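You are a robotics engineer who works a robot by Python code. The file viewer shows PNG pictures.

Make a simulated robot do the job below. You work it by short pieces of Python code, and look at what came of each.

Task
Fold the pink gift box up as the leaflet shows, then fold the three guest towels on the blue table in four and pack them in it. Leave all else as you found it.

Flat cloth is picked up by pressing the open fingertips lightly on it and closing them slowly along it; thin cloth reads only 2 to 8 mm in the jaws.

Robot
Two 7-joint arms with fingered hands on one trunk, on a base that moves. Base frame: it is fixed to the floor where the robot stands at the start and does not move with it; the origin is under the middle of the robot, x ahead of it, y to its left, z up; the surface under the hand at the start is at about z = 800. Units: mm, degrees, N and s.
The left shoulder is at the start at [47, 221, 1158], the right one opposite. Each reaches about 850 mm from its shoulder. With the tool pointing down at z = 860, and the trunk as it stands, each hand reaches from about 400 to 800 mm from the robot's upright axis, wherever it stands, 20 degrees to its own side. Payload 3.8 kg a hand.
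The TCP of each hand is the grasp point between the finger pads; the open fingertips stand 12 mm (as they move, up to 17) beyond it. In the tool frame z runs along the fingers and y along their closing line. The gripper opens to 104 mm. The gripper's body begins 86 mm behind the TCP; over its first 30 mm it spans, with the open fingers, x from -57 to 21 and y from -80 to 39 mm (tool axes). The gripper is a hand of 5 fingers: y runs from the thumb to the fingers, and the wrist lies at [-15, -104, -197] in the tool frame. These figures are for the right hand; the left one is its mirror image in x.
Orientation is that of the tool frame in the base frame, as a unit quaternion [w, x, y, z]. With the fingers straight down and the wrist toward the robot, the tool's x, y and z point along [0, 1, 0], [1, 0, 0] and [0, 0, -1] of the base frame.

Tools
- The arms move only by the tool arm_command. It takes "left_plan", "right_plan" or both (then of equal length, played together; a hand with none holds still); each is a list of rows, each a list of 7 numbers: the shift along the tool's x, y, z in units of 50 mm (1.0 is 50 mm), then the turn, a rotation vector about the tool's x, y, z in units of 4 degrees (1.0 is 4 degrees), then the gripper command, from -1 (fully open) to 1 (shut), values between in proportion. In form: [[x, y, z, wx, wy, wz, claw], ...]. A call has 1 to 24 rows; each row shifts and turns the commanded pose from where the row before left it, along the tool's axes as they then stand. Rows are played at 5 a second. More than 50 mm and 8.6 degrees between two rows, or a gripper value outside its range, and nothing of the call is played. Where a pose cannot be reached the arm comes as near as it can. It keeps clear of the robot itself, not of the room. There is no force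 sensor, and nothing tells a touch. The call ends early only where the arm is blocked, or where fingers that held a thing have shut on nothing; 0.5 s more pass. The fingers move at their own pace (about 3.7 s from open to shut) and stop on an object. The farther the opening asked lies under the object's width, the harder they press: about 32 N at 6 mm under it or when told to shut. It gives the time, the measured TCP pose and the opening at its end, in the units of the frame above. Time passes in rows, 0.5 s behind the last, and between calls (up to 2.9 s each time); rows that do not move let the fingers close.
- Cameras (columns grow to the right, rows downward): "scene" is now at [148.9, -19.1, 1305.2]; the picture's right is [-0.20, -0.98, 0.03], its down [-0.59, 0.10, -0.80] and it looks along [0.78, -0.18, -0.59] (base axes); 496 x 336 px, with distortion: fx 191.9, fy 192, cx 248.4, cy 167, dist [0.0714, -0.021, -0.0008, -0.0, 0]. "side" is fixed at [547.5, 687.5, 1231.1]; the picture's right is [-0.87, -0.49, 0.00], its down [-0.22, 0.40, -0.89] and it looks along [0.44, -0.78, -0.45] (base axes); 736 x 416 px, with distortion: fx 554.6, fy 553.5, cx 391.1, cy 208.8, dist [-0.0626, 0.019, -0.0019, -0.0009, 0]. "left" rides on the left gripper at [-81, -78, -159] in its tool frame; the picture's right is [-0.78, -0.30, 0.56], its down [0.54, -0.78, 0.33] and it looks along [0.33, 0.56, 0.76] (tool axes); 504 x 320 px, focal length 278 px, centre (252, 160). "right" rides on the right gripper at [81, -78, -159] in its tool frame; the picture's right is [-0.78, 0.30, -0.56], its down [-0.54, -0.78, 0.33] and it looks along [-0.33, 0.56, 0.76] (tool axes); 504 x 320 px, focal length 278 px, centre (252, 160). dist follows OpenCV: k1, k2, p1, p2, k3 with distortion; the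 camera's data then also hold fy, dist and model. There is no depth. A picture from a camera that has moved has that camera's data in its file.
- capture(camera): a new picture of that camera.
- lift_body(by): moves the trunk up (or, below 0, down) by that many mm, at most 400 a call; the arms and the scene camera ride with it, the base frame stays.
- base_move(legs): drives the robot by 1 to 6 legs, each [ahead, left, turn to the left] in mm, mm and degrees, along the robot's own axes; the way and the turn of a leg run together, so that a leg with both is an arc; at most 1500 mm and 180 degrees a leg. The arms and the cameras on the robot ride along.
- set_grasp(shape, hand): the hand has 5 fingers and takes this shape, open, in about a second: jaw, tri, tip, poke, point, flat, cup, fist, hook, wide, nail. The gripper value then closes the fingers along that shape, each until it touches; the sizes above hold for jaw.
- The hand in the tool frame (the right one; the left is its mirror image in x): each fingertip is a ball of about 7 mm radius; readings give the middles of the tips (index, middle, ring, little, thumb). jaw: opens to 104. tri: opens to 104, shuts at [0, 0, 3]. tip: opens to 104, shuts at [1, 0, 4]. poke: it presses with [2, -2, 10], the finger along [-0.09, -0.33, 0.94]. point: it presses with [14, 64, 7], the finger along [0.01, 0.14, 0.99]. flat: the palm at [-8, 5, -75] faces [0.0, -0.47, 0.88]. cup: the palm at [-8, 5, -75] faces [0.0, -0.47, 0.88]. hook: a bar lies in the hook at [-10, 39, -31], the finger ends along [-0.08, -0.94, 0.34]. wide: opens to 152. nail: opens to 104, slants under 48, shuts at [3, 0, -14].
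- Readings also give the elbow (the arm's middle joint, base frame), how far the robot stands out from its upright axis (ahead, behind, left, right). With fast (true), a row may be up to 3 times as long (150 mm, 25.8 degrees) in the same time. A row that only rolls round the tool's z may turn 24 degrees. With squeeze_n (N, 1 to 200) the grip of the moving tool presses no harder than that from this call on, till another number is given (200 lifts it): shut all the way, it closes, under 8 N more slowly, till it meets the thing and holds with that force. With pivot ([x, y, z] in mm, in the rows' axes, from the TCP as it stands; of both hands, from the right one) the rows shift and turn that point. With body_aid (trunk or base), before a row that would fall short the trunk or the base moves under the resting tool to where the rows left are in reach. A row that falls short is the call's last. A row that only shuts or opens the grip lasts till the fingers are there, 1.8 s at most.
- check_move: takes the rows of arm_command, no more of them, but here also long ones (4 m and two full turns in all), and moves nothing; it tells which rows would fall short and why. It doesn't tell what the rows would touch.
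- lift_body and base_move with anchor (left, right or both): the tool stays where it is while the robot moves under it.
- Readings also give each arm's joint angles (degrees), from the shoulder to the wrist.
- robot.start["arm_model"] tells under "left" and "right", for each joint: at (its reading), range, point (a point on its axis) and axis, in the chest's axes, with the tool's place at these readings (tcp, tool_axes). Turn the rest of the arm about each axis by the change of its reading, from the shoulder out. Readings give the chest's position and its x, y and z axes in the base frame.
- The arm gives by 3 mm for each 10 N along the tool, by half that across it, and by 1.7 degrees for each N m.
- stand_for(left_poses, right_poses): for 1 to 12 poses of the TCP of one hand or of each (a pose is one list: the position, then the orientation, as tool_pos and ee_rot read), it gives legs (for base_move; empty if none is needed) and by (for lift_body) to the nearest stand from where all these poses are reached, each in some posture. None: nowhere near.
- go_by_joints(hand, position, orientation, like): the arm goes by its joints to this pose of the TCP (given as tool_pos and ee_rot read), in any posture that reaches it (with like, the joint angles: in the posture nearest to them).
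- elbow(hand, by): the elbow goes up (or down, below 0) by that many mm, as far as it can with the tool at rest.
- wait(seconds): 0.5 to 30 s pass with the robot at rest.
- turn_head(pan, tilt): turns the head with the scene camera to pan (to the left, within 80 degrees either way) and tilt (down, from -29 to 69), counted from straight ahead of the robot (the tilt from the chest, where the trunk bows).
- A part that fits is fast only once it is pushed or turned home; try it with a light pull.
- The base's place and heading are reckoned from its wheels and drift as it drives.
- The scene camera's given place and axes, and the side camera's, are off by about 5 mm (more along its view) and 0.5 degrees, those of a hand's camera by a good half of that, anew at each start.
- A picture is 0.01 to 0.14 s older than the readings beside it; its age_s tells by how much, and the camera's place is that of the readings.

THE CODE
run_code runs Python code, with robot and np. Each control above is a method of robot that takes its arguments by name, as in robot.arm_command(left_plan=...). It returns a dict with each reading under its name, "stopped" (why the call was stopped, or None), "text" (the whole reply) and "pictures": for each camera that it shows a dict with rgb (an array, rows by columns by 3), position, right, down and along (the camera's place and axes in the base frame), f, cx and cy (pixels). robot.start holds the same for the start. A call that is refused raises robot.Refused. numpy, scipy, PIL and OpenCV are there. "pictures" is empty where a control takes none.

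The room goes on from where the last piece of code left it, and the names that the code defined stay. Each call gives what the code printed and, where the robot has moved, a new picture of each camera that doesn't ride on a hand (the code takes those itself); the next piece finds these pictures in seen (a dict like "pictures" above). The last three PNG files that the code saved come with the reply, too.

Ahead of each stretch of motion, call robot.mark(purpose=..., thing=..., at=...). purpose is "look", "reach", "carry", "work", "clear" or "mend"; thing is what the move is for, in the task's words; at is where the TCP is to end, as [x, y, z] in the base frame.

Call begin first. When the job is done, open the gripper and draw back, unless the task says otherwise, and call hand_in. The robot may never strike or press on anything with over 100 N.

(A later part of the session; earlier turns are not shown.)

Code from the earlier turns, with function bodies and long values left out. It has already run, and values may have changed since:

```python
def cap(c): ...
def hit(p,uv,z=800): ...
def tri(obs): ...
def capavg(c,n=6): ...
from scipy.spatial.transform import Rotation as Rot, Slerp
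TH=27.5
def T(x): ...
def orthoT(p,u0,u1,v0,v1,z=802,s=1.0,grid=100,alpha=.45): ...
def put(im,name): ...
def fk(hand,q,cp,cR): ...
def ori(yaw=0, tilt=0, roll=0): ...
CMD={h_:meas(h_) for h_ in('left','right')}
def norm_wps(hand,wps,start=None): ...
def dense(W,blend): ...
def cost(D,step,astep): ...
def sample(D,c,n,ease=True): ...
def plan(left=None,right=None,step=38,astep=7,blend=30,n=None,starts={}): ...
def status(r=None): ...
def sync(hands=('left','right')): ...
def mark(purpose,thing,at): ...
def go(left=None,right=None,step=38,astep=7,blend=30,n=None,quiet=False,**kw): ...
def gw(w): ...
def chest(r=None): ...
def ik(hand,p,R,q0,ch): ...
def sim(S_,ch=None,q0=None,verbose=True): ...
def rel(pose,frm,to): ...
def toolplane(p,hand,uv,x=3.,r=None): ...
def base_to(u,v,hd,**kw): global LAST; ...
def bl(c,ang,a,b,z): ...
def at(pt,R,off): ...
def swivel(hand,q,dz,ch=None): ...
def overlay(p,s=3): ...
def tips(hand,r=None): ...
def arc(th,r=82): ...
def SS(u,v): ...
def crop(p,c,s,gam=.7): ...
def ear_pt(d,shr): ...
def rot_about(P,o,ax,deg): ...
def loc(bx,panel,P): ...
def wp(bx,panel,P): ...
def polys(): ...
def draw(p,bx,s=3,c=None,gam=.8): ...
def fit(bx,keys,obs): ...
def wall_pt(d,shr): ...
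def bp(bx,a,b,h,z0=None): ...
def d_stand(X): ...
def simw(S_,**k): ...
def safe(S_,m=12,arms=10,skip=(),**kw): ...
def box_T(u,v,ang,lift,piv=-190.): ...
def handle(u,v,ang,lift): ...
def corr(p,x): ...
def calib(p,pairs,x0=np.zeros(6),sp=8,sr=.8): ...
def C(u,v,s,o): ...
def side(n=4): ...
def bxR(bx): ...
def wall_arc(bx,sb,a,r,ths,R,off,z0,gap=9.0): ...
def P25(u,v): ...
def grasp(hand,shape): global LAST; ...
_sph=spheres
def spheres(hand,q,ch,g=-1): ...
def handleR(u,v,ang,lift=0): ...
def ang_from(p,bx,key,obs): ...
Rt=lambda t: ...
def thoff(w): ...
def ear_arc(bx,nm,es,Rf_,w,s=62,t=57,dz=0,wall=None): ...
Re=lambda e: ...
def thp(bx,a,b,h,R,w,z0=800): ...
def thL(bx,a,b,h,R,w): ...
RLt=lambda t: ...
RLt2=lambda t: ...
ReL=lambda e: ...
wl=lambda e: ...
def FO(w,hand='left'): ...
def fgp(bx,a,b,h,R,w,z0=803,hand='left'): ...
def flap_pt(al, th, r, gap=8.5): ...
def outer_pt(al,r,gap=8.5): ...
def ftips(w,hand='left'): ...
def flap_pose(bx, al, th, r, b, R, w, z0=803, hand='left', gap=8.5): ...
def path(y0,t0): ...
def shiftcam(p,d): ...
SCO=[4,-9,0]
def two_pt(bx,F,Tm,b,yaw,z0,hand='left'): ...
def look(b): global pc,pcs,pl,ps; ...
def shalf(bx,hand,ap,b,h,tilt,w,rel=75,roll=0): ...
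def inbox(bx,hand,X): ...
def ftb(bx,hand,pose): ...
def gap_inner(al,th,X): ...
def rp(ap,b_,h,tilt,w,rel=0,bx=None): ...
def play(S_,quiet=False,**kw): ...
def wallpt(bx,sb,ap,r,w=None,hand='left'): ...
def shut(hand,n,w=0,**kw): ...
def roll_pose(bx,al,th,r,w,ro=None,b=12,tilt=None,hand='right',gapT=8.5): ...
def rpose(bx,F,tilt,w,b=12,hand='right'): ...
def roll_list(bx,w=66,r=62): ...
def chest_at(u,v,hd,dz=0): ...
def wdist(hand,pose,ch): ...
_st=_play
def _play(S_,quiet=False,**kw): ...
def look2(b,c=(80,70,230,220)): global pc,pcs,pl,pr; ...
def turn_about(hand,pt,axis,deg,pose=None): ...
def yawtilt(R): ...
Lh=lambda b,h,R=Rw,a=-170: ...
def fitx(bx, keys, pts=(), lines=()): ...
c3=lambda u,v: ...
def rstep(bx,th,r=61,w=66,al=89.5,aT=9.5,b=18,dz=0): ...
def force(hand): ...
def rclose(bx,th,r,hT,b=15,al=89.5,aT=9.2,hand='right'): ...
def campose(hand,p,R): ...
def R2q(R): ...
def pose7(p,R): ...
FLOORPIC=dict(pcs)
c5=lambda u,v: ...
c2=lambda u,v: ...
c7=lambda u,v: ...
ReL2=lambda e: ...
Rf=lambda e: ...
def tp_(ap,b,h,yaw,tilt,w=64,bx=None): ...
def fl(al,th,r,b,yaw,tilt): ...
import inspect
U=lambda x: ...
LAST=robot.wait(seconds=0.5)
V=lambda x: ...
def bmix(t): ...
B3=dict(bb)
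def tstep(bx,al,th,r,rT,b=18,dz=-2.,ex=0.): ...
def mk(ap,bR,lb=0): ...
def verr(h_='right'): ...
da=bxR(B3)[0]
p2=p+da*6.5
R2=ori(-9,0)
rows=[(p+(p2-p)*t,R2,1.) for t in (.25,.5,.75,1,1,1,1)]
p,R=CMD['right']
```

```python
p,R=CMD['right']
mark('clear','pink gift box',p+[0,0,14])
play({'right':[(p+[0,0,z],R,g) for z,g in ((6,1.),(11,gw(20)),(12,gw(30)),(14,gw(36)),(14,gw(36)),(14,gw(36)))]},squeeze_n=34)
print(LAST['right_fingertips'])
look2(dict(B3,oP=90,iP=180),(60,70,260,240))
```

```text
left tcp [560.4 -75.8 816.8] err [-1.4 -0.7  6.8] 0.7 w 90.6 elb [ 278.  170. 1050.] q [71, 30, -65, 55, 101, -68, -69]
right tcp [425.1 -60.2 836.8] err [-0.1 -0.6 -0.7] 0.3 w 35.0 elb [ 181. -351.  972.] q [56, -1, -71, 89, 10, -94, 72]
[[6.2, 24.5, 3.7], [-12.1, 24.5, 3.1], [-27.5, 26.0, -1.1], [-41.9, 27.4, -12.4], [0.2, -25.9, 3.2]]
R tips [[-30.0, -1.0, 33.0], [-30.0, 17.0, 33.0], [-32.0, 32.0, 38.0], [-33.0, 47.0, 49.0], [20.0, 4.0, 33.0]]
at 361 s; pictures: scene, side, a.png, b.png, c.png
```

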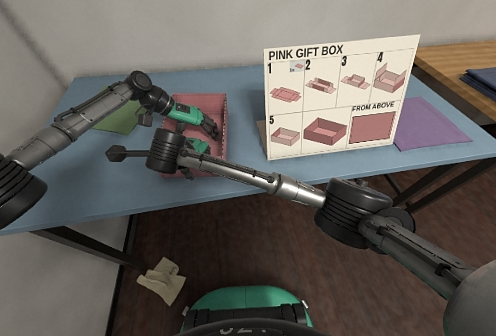

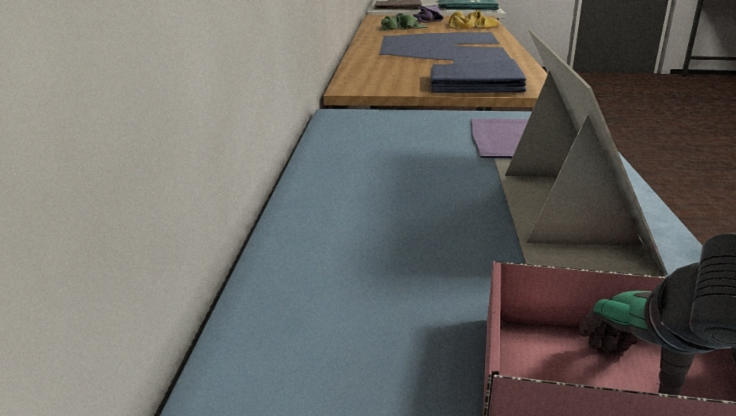

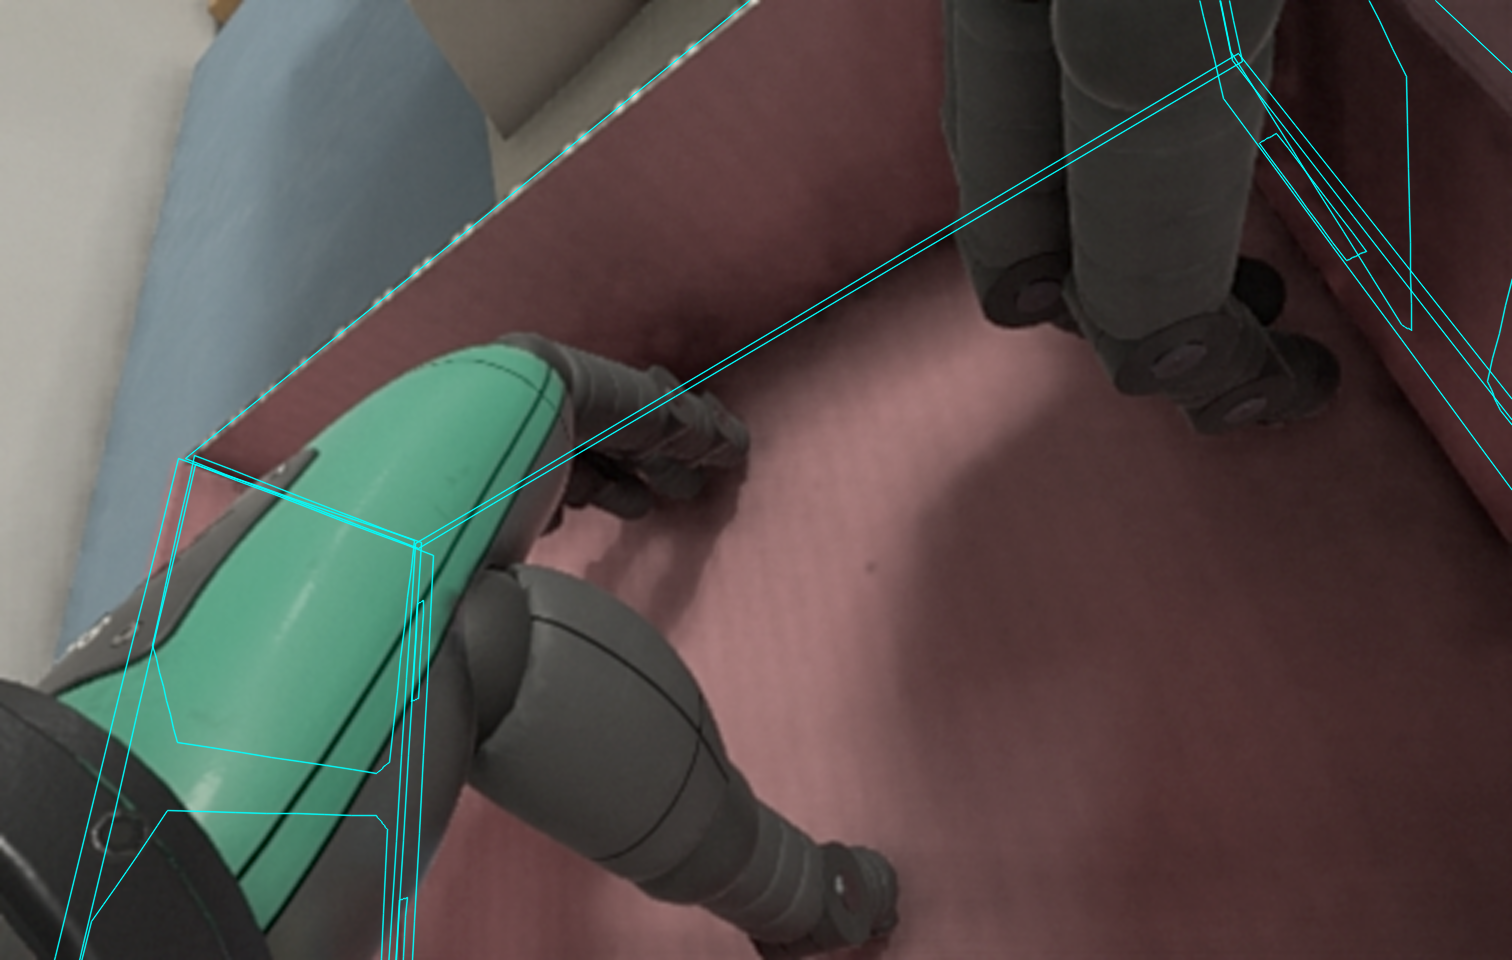

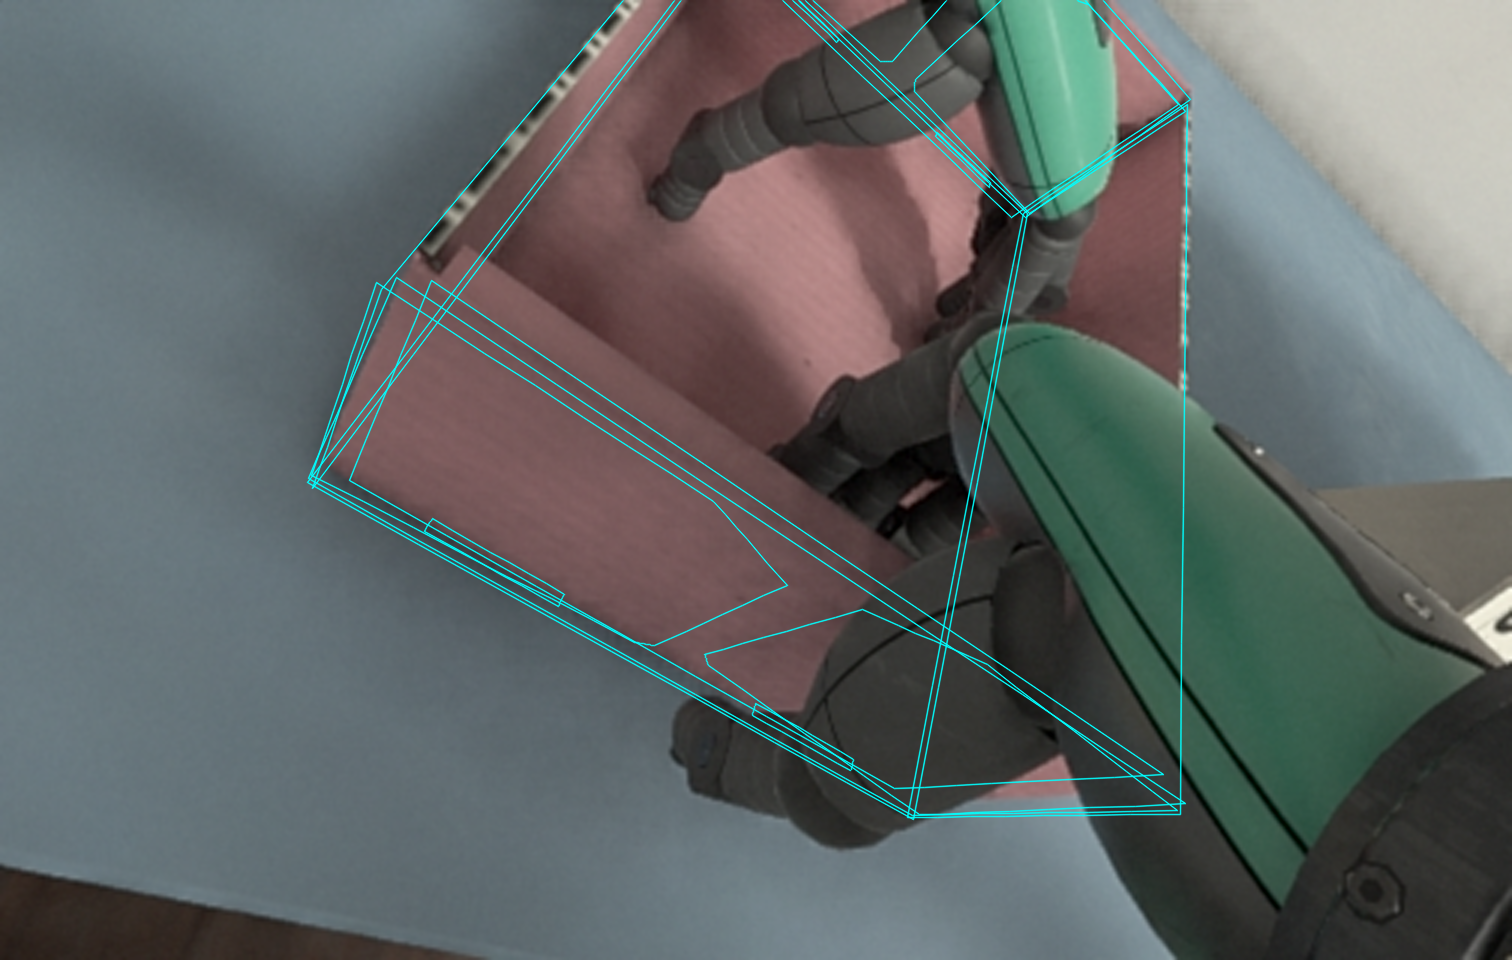

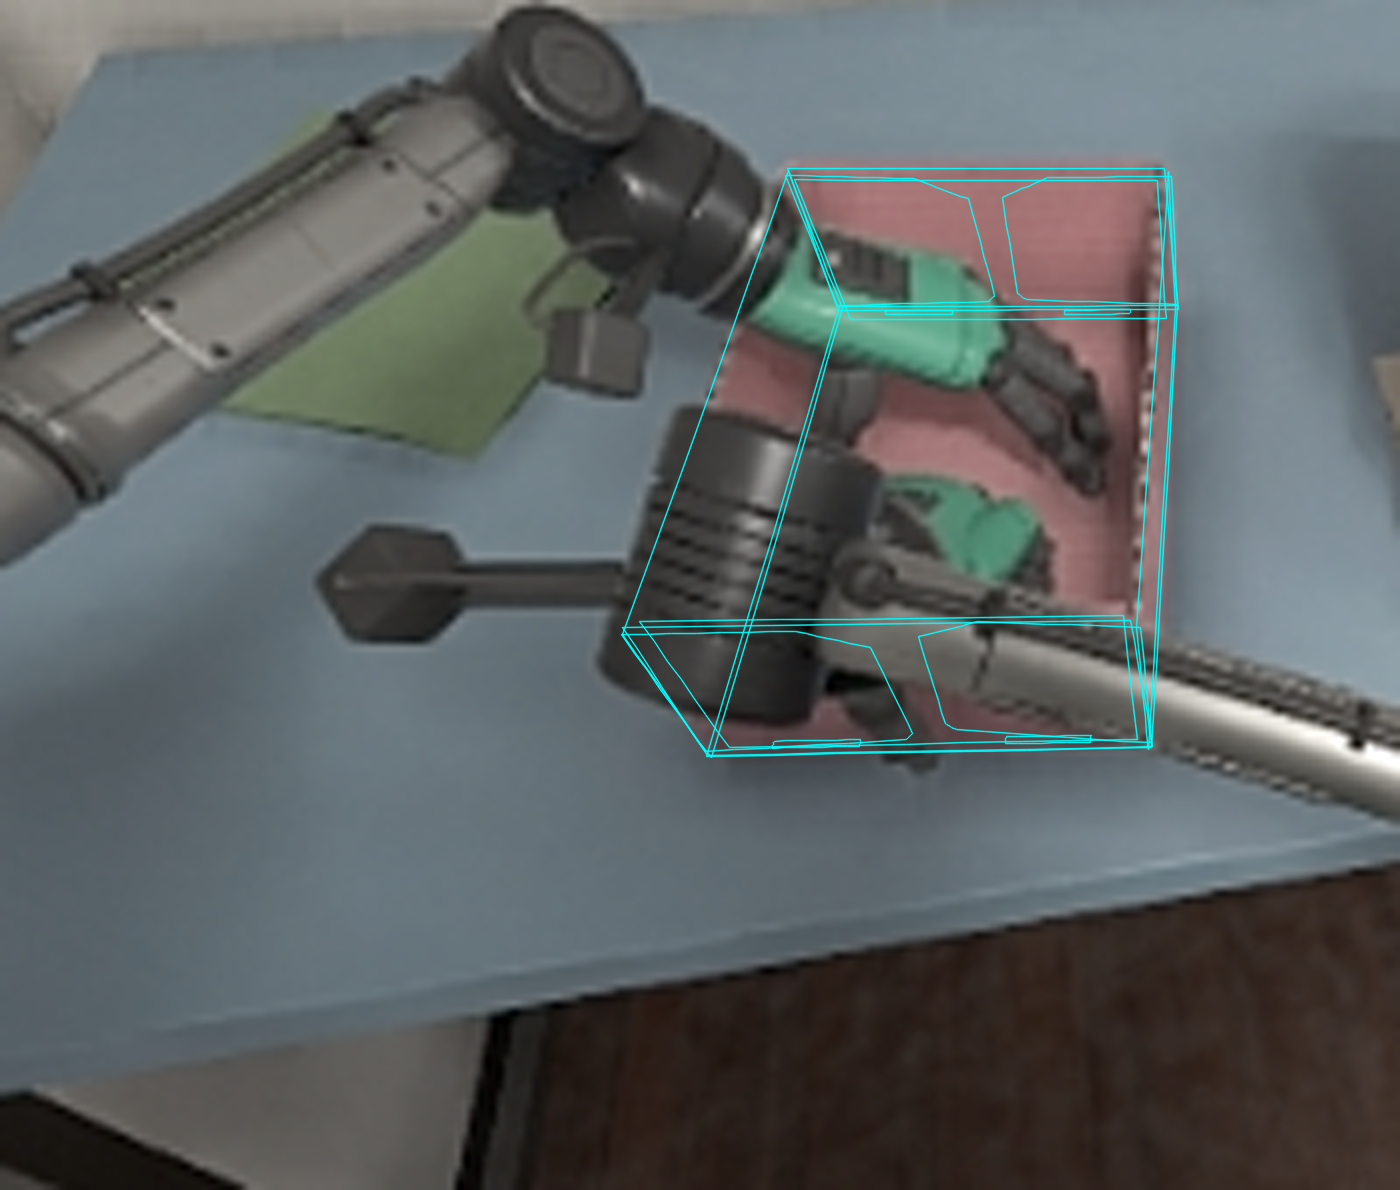

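```python
pR,RR=CMD['right']; pL,RL=CMD['left']
WR=[(pR+[0,0,75],RR,gw(44)),(pR+[-35,-70,120],ori(0,12),gw(50))]
WL=[(pL+[0,0,60],RL,gw(80)),(pL+[-25,20,130],ori(-80,3),gw(60))]
S=plan(left=WL,right=WR,step=30,blend=25)
mark('clear','pink gift box',WR[-1][0])
safe(S,m=10,arms=10,squeeze_n=200)
B4=dict(B3,u=570,v=-79,oP=90,iP=180,ePP=90,eMP=90)
pl=cap('left'); pr=cap('right'); pc=capavg('scene',4); pcs=shiftcam(pc,SCO)
put(crop(pl,(0,0,504,320),3,.7),'a.png'); put(crop(pr,(0,0,504,320),3,.7),'b.png'); put(draw(pcs,B4,7,(60,70,260,240)),'c.png')
```

```text
{}
left tcp [534.1 -55.7 941.5] err [-2.7 -0.6  1.5] 0.2 w 61.0 elb [ 258.  242. 1091.] q [76, 46, -63, 81, 101, -69, -44]
right tcp [ 390.  -130.3  956.7] err [-0.3 -0.7 -0.8] 0.3 w 49.1 elb [ 186. -443. 1004.] q [63, 16, -68, 121, 15, -102, 67]
at 364 s; pictures: scene, side, a.png, b.png, c.png
```

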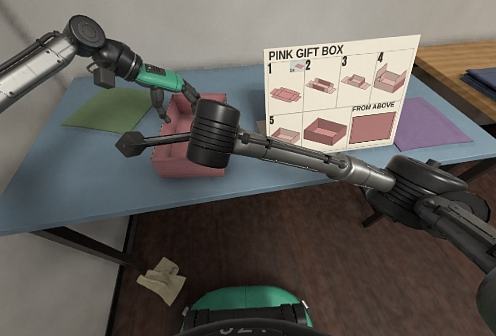

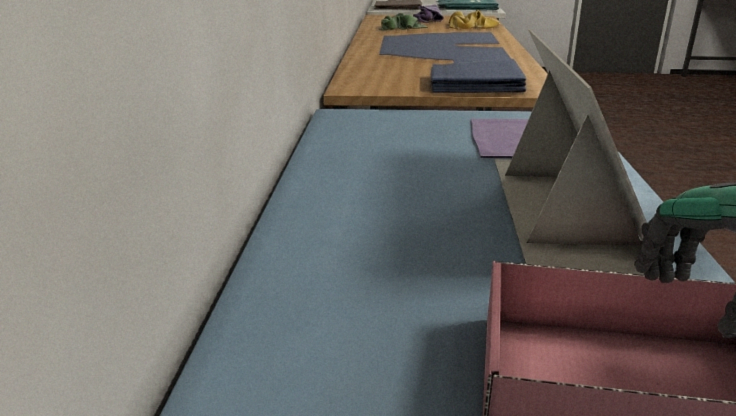

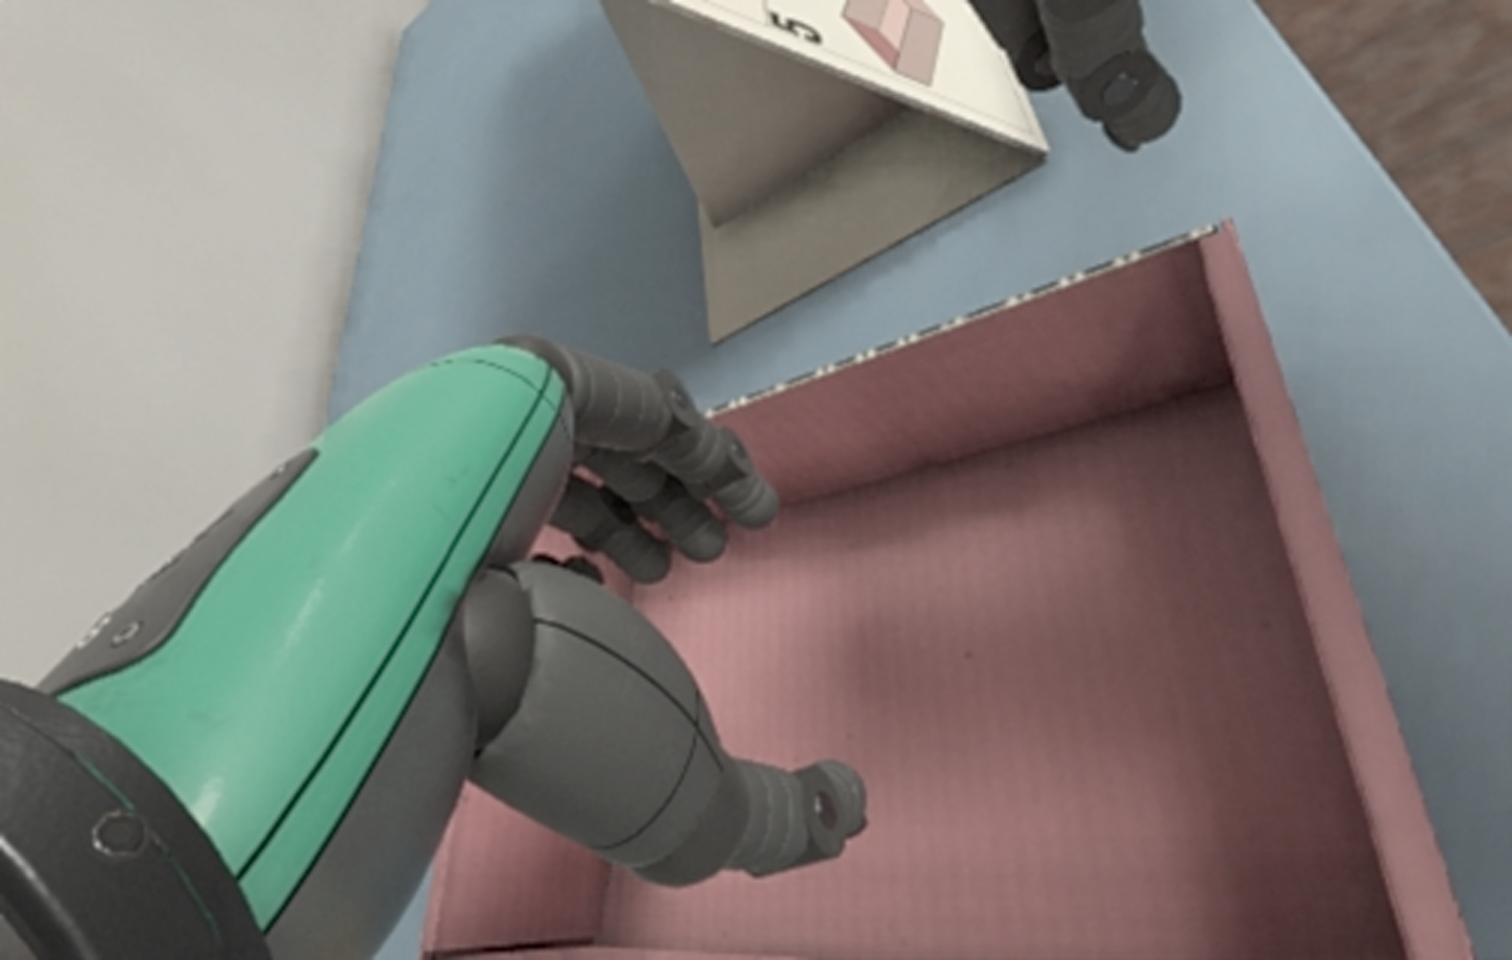

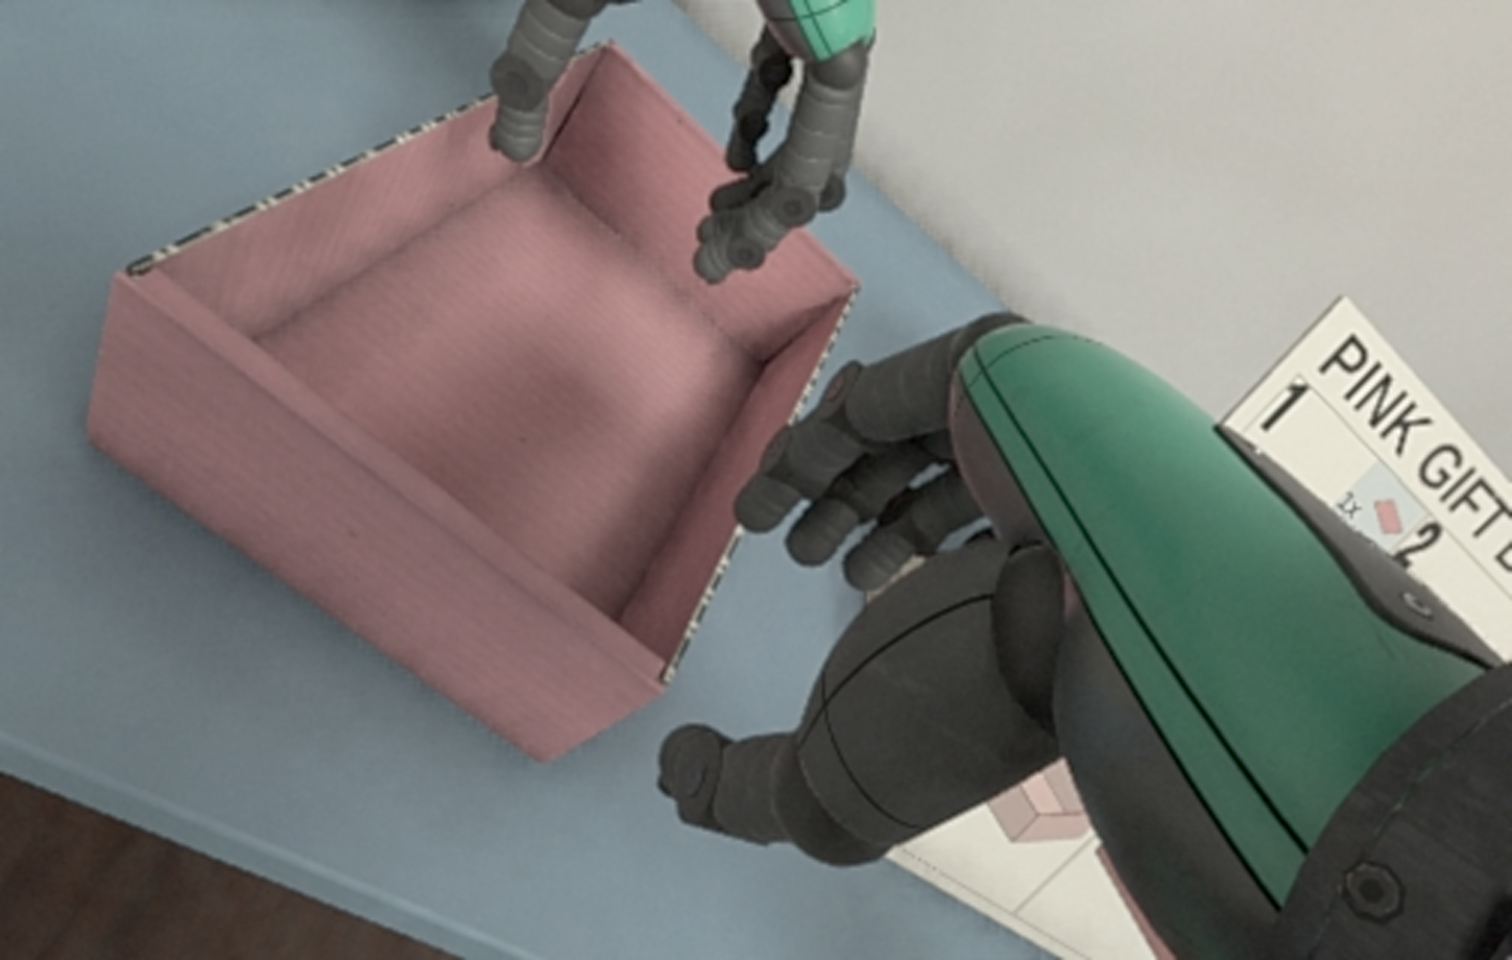

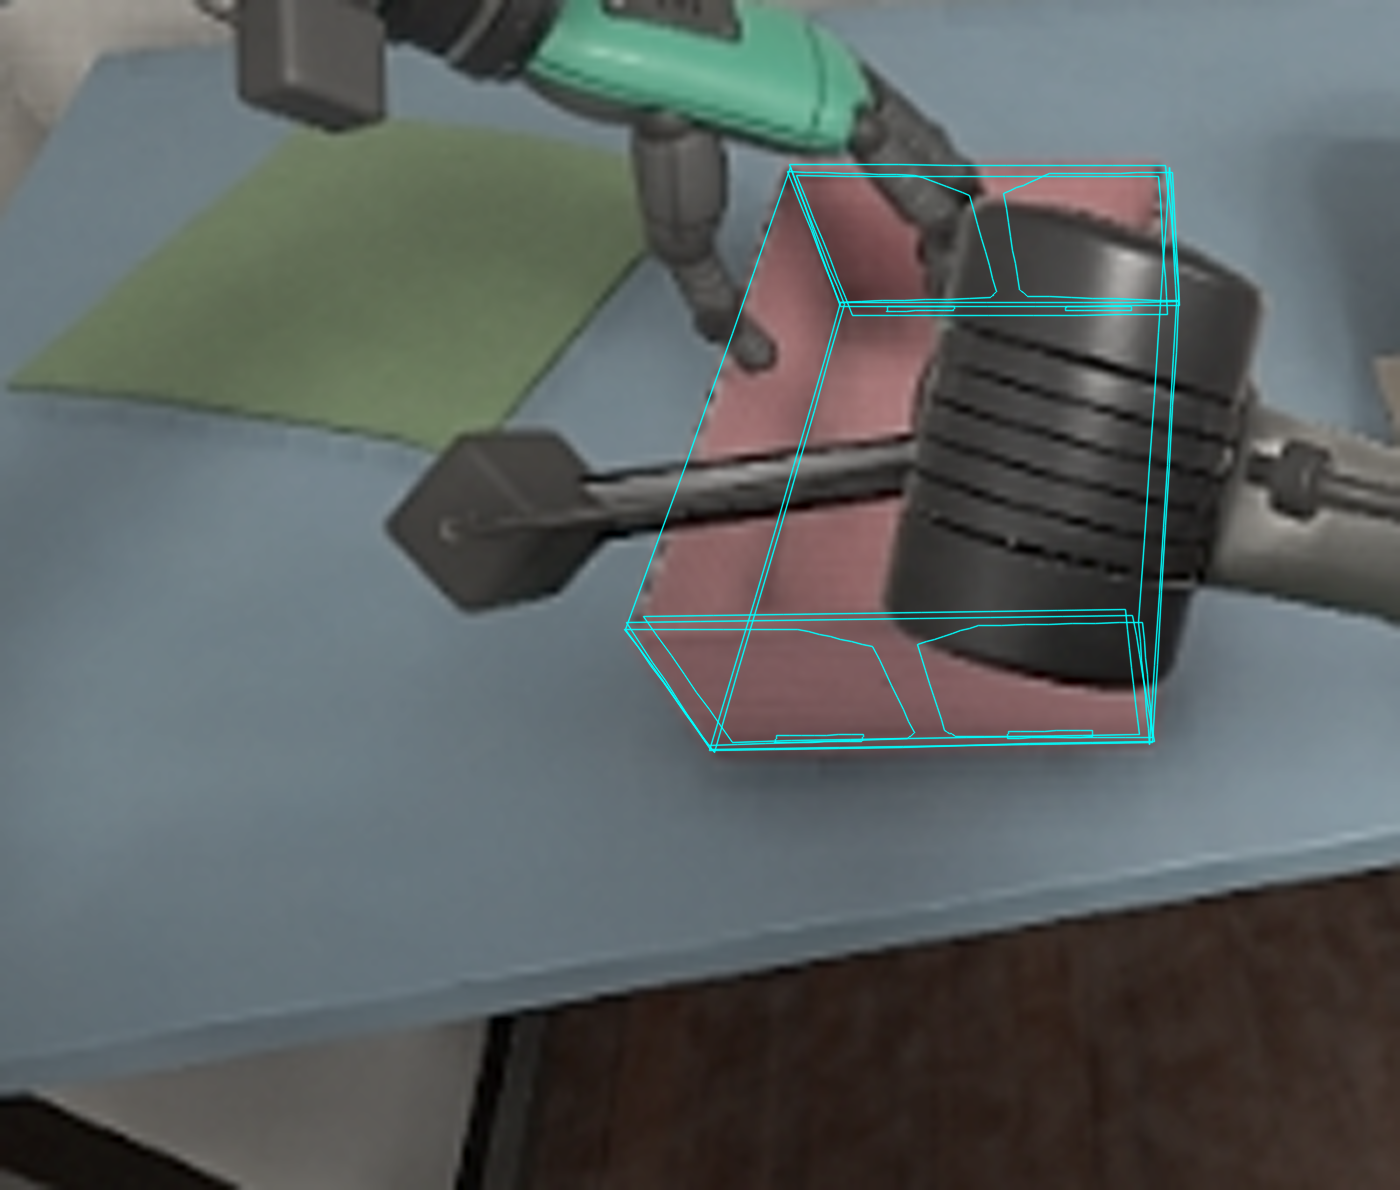

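```python
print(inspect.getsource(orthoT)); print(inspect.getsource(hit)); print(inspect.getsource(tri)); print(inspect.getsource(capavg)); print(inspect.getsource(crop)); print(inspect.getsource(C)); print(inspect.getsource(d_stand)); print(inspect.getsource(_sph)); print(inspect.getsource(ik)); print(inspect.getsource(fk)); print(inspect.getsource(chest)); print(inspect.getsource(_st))
print(LAST['text'][600:])
pc=capavg('scene',10); pcs=shiftcam(pc,SCO); PC364=pcs
put(crop(pcs,(120,245,330,336),7,.6),'a.png')
put(crop(FLOORPIC,(0,0,496,336),2,.6),'b.png')
```

```text
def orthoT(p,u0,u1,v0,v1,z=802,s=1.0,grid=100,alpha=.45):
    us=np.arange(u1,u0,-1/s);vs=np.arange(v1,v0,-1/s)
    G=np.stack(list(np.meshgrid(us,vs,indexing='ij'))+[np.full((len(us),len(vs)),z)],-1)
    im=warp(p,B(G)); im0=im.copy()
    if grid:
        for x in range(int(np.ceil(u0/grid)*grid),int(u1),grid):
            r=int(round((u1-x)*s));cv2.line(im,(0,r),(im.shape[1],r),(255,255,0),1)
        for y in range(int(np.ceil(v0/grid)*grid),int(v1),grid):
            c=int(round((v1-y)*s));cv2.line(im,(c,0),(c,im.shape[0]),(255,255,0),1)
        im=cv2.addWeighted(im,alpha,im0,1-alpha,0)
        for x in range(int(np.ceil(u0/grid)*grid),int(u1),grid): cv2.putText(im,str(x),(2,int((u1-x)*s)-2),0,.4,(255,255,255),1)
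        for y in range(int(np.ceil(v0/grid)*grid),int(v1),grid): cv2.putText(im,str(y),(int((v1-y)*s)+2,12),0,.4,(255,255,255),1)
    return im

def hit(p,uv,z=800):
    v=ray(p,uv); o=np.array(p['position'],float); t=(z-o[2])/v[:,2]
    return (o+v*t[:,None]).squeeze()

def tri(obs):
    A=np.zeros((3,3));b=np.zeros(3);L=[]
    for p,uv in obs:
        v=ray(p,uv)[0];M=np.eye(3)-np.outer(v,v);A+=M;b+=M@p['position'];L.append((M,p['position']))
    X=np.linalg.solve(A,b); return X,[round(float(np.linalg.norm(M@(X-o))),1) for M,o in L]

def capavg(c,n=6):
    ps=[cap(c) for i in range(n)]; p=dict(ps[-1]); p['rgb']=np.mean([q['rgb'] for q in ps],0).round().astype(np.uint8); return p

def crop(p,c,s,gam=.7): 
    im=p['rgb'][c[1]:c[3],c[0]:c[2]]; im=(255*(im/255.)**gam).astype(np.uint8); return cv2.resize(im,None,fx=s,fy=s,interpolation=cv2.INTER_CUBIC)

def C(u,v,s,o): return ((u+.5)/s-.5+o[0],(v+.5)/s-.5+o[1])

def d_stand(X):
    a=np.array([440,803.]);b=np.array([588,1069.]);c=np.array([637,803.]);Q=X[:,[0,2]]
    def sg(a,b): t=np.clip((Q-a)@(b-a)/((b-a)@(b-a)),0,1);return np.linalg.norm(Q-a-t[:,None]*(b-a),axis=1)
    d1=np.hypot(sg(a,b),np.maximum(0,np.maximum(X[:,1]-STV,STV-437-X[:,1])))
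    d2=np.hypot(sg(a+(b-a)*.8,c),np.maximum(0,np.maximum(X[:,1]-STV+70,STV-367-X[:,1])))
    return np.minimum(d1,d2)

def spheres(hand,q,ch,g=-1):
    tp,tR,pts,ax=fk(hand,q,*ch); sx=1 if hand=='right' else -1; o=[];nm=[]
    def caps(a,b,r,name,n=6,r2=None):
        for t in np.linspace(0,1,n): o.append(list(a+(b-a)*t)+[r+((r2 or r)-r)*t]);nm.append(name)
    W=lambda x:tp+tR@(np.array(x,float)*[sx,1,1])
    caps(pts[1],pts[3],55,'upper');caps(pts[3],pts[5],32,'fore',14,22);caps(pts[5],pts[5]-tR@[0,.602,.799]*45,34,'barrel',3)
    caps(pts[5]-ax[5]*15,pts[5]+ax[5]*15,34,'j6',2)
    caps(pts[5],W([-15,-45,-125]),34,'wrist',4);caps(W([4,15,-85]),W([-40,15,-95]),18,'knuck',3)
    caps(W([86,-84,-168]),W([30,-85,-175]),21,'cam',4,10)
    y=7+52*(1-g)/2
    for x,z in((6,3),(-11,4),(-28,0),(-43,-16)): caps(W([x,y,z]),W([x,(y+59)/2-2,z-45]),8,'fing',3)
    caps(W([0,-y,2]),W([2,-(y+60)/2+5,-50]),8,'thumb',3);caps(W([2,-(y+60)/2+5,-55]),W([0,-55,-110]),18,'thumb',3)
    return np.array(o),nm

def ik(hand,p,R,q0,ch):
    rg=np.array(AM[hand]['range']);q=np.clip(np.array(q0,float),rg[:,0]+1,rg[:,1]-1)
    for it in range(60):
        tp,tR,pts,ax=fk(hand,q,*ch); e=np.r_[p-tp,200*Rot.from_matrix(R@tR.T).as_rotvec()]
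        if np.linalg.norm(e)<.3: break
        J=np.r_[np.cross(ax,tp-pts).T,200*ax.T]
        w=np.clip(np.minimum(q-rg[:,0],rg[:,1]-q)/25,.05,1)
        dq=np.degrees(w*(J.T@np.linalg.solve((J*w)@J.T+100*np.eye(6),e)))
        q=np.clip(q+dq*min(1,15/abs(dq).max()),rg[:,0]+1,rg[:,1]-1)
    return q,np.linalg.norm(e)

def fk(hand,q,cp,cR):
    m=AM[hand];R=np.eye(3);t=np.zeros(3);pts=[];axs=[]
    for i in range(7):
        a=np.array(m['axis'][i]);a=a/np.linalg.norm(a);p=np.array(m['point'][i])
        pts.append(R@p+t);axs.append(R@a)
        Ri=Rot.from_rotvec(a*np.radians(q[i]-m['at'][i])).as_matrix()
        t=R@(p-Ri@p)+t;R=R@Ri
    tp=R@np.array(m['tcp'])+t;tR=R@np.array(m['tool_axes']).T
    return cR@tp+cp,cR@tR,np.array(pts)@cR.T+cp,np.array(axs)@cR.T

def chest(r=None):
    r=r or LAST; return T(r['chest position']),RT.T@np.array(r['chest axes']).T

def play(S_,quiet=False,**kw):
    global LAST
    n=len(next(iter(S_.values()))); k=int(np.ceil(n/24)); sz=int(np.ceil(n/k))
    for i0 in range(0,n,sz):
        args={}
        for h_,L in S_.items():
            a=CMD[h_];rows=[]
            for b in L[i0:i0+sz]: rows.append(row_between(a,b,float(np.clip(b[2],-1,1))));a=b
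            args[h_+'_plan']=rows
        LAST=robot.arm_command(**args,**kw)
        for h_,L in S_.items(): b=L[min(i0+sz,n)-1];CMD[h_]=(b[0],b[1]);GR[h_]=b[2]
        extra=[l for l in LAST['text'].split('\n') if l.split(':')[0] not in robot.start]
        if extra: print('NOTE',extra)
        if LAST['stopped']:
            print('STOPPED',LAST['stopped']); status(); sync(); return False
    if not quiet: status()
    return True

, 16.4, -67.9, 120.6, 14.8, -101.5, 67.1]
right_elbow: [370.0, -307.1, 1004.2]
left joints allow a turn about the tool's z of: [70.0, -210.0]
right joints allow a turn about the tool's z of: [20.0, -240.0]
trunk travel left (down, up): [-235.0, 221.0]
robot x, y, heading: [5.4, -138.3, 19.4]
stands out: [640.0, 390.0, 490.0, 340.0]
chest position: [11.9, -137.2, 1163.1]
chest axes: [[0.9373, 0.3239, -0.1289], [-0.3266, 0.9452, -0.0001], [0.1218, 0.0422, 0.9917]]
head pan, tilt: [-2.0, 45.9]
at 364 s; pictures: a.png, b.png
```

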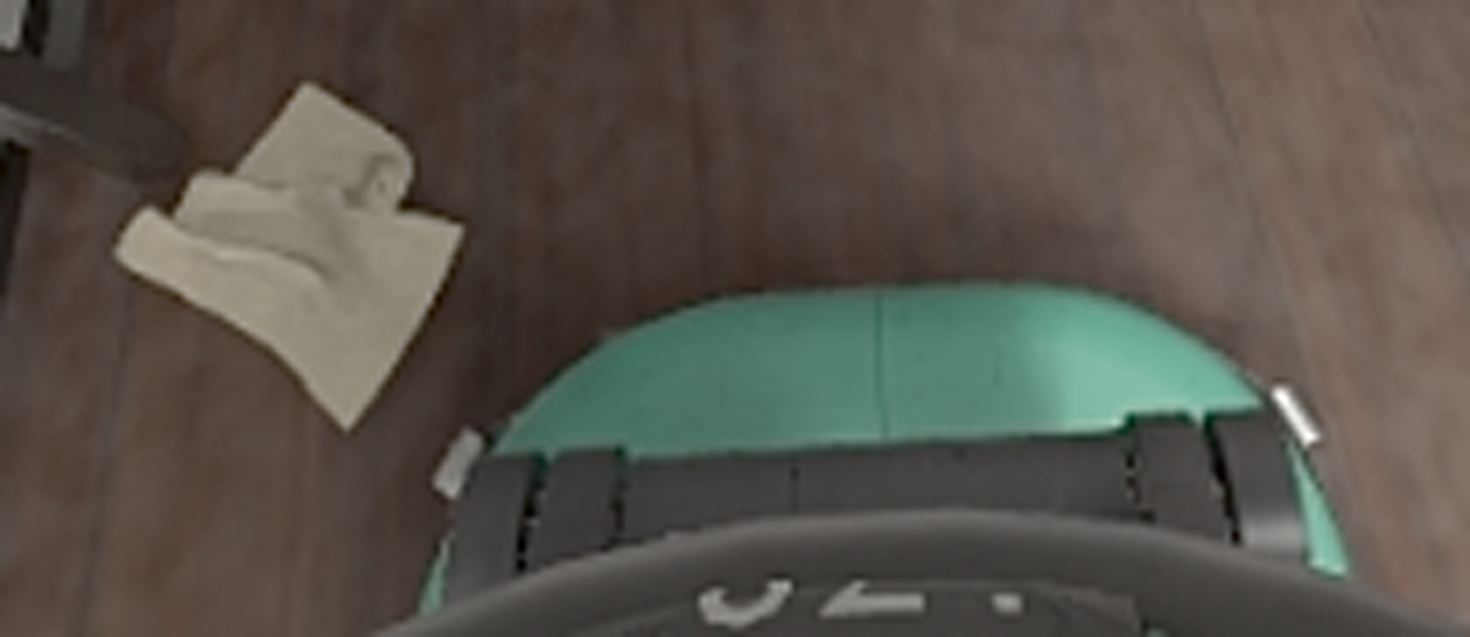

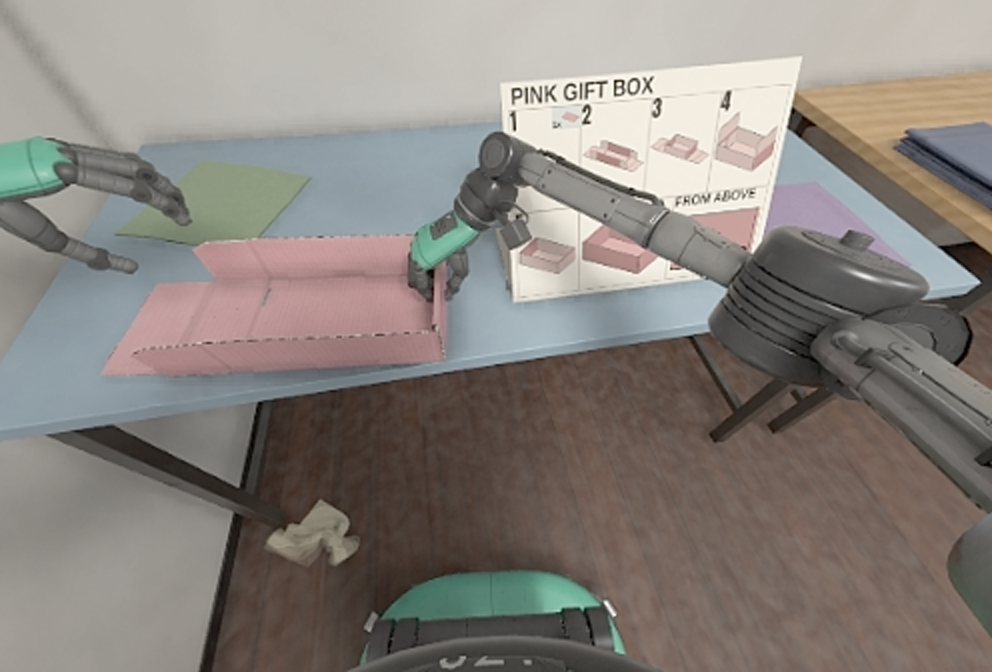

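```python
for z in (110,100,92,85):
    for yaw in (-90,0):
        r=robot.stand_for(left_poses=[pose7([260,300,z],ori(yaw,-28))])
        print(z,yaw,r['text'][:220].replace('\n',' | '))
for z0 in (0,150,250,300):
    P=[C(880,283,7,(120,245)),C(650,310,7,(120,245)),C(500,435,7,(120,245)),C(420,610,7,(120,245)),C(1100,290,7,(120,245)),C(1350,570,7,(120,245))]
    X=T(hit(pcs,P,z0)); x,y,a=LAST['robot x, y, heading']; print(z0,(Rot.from_euler('z',-(a-TH),degrees=True).apply(X-T([x,y,0])))[:,:2].round().tolist())
put(orthoT(pcs,100,520,50,520,z=5,s=2,grid=50),'a.png')
```

```text
110 -90 legs: None | by: None
110 0 legs: [[150.0, 150.0, 0.0], [0.0, 0.0, 15.0]] | by: -200.0
100 -90 legs: None | by: None
100 0 legs: None | by: None
92 -90 legs: None | by: None
92 0 legs: None | by: None
85 -90 legs: None | by: None
85 0 legs: None | by: None
0 [[268.0, -7.0], [259.0, 176.0], [187.0, 282.0], [92.0, 323.0], [257.0, -183.0], [86.0, -339.0]]
150 [[253.0, -7.0], [245.0, 154.0], [181.0, 248.0], [98.0, 284.0], [244.0, -163.0], [93.0, -301.0]]
250 [[244.0, -8.0], [236.0, 139.0], [178.0, 225.0], [102.0, 258.0], [235.0, -149.0], [97.0, -275.0]]
300 [[239.0, -8.0], [231.0, 132.0], [176.0, 213.0], [104.0, 245.0], [230.0, -143.0], [99.0, -263.0]]
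at 364 s; pictures: scene, side, a.png
```

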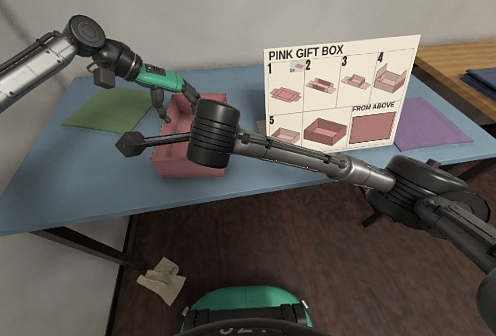

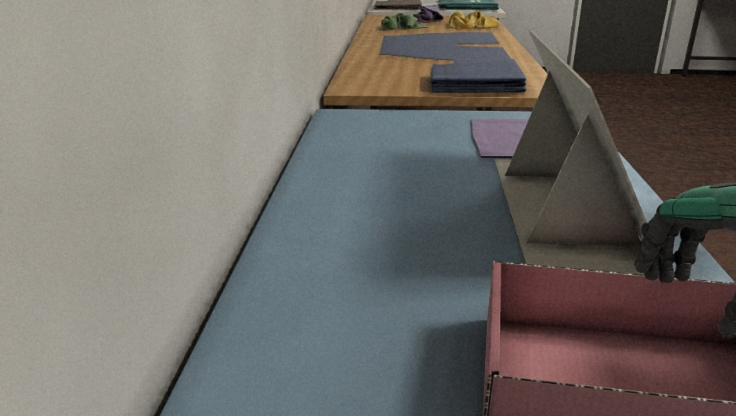

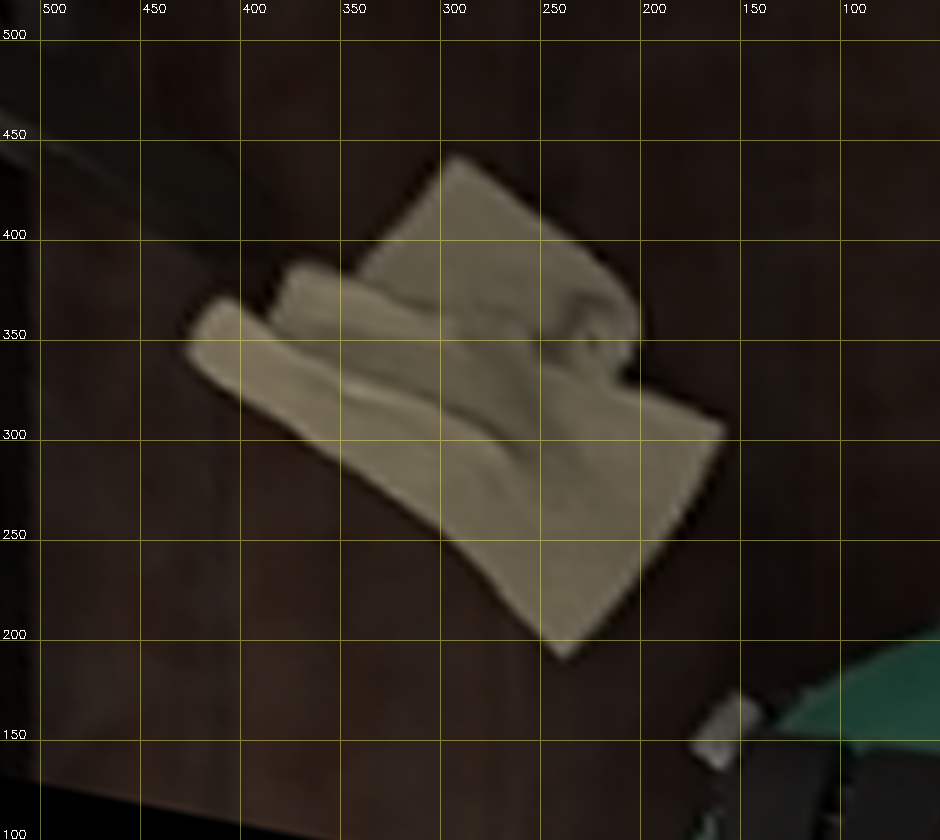

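```python
x0,y0,a0=LAST['robot x, y, heading']; b0_=T([x0,y0,0]); hd=a0-TH; Rh=Rot.from_euler('z',hd,degrees=True).as_matrix()
def q_(xw,zw,yw=230,tilt=-28):
    R=ori(hd,tilt); w=b0_+Rh@np.array([xw,yw,zw]); p=w-R@np.array([15,-104,-197.])
    r=robot.stand_for(left_poses=[pose7(p,R)]); return r.get('legs'),r.get('by')
import time; t0=time.time()
for zw in (350,400,500,600):
    o=[]
    for xw in (200,300,400,450,500,550,600,700):
        l,by=q_(xw,zw,300); o.append((xw,None if l is None else np.sum(l,0).round().tolist() if len(l) else 0,by))
    print(zw,o,round(time.time()-t0))
```

```text
350 [(200, 0, -200.0), (300, [75.0, 0.0, 0.0], -200.0), (400, [150.0, 0.0, 0.0], -200.0), (450, [150.0, 75.0, 0.0], -200.0), (500, [150.0, 75.0, -15.0], -200.0), (550, [150.0, 225.0, -60.0], -200.0), (600, None, None), (700, None, None)] 1
400 [(200, 0, -200.0), (300, [75.0, 0.0, 0.0], -200.0), (400, [150.0, 0.0, 0.0], -200.0), (450, [150.0, 75.0, -15.0], -200.0), (500, [150.0, 75.0, -15.0], -200.0), (550, [150.0, 75.0, -15.0], -200.0), (600, [150.0, 75.0, -15.0], -200.0), (700, None, None)] 2
500 [(200, 0, -200.0), (300, 0, -200.0), (400, 0, -200.0), (450, [75.0, 0.0, 0.0], -200.0), (500, [150.0, 0.0, 0.0], -200.0), (550, [150.0, 75.0, 0.0], -200.0), (600, [150.0, 75.0, -15.0], -200.0), (700, [150.0, 75.0, -30.0], -200.0)] 3
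600 [(200, 0, -100.0), (300, 0, -100.0), (400, 0, -200.0), (450, 0, -200.0), (500, 0, -200.0), (550, [75.0, 0.0, 0.0], -200.0), (600, [75.0, 75.0, 0.0], -200.0), (700, [150.0, 0.0, -15.0], -200.0)] 5
at 364 s; pictures: scene, side
```

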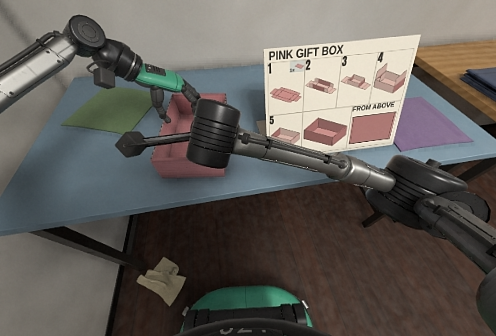

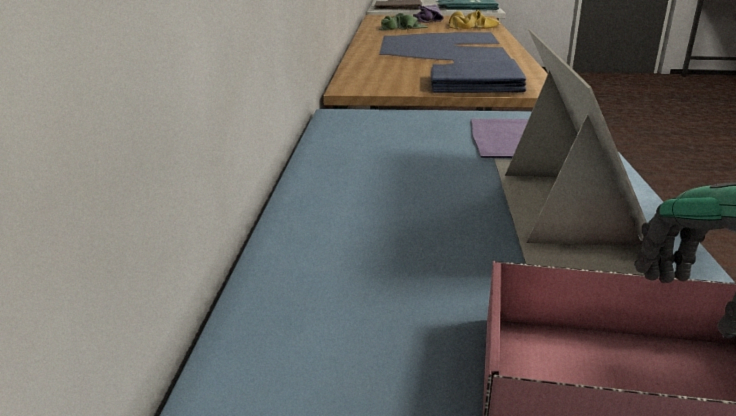

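```python
mark('look','beige guest towel',CMD['left'][0])
LAST=robot.turn_head(pan=62,tilt=62)
pc=capavg('scene',10); pcs=shiftcam(pc,SCO); PCW=pcs
put(crop(pcs,(0,0,496,336),3,.6),'a.png')
im=orthoT(pcs,-500,550,-100,700,z=3,s=1.1,grid=100); put((255*(im/255.)**.6).astype(np.uint8),'b.png')
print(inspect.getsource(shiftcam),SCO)
```

```text
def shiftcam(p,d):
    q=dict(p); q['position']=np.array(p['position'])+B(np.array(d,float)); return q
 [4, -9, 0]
at 366 s; pictures: scene, side, a.png, b.png
```

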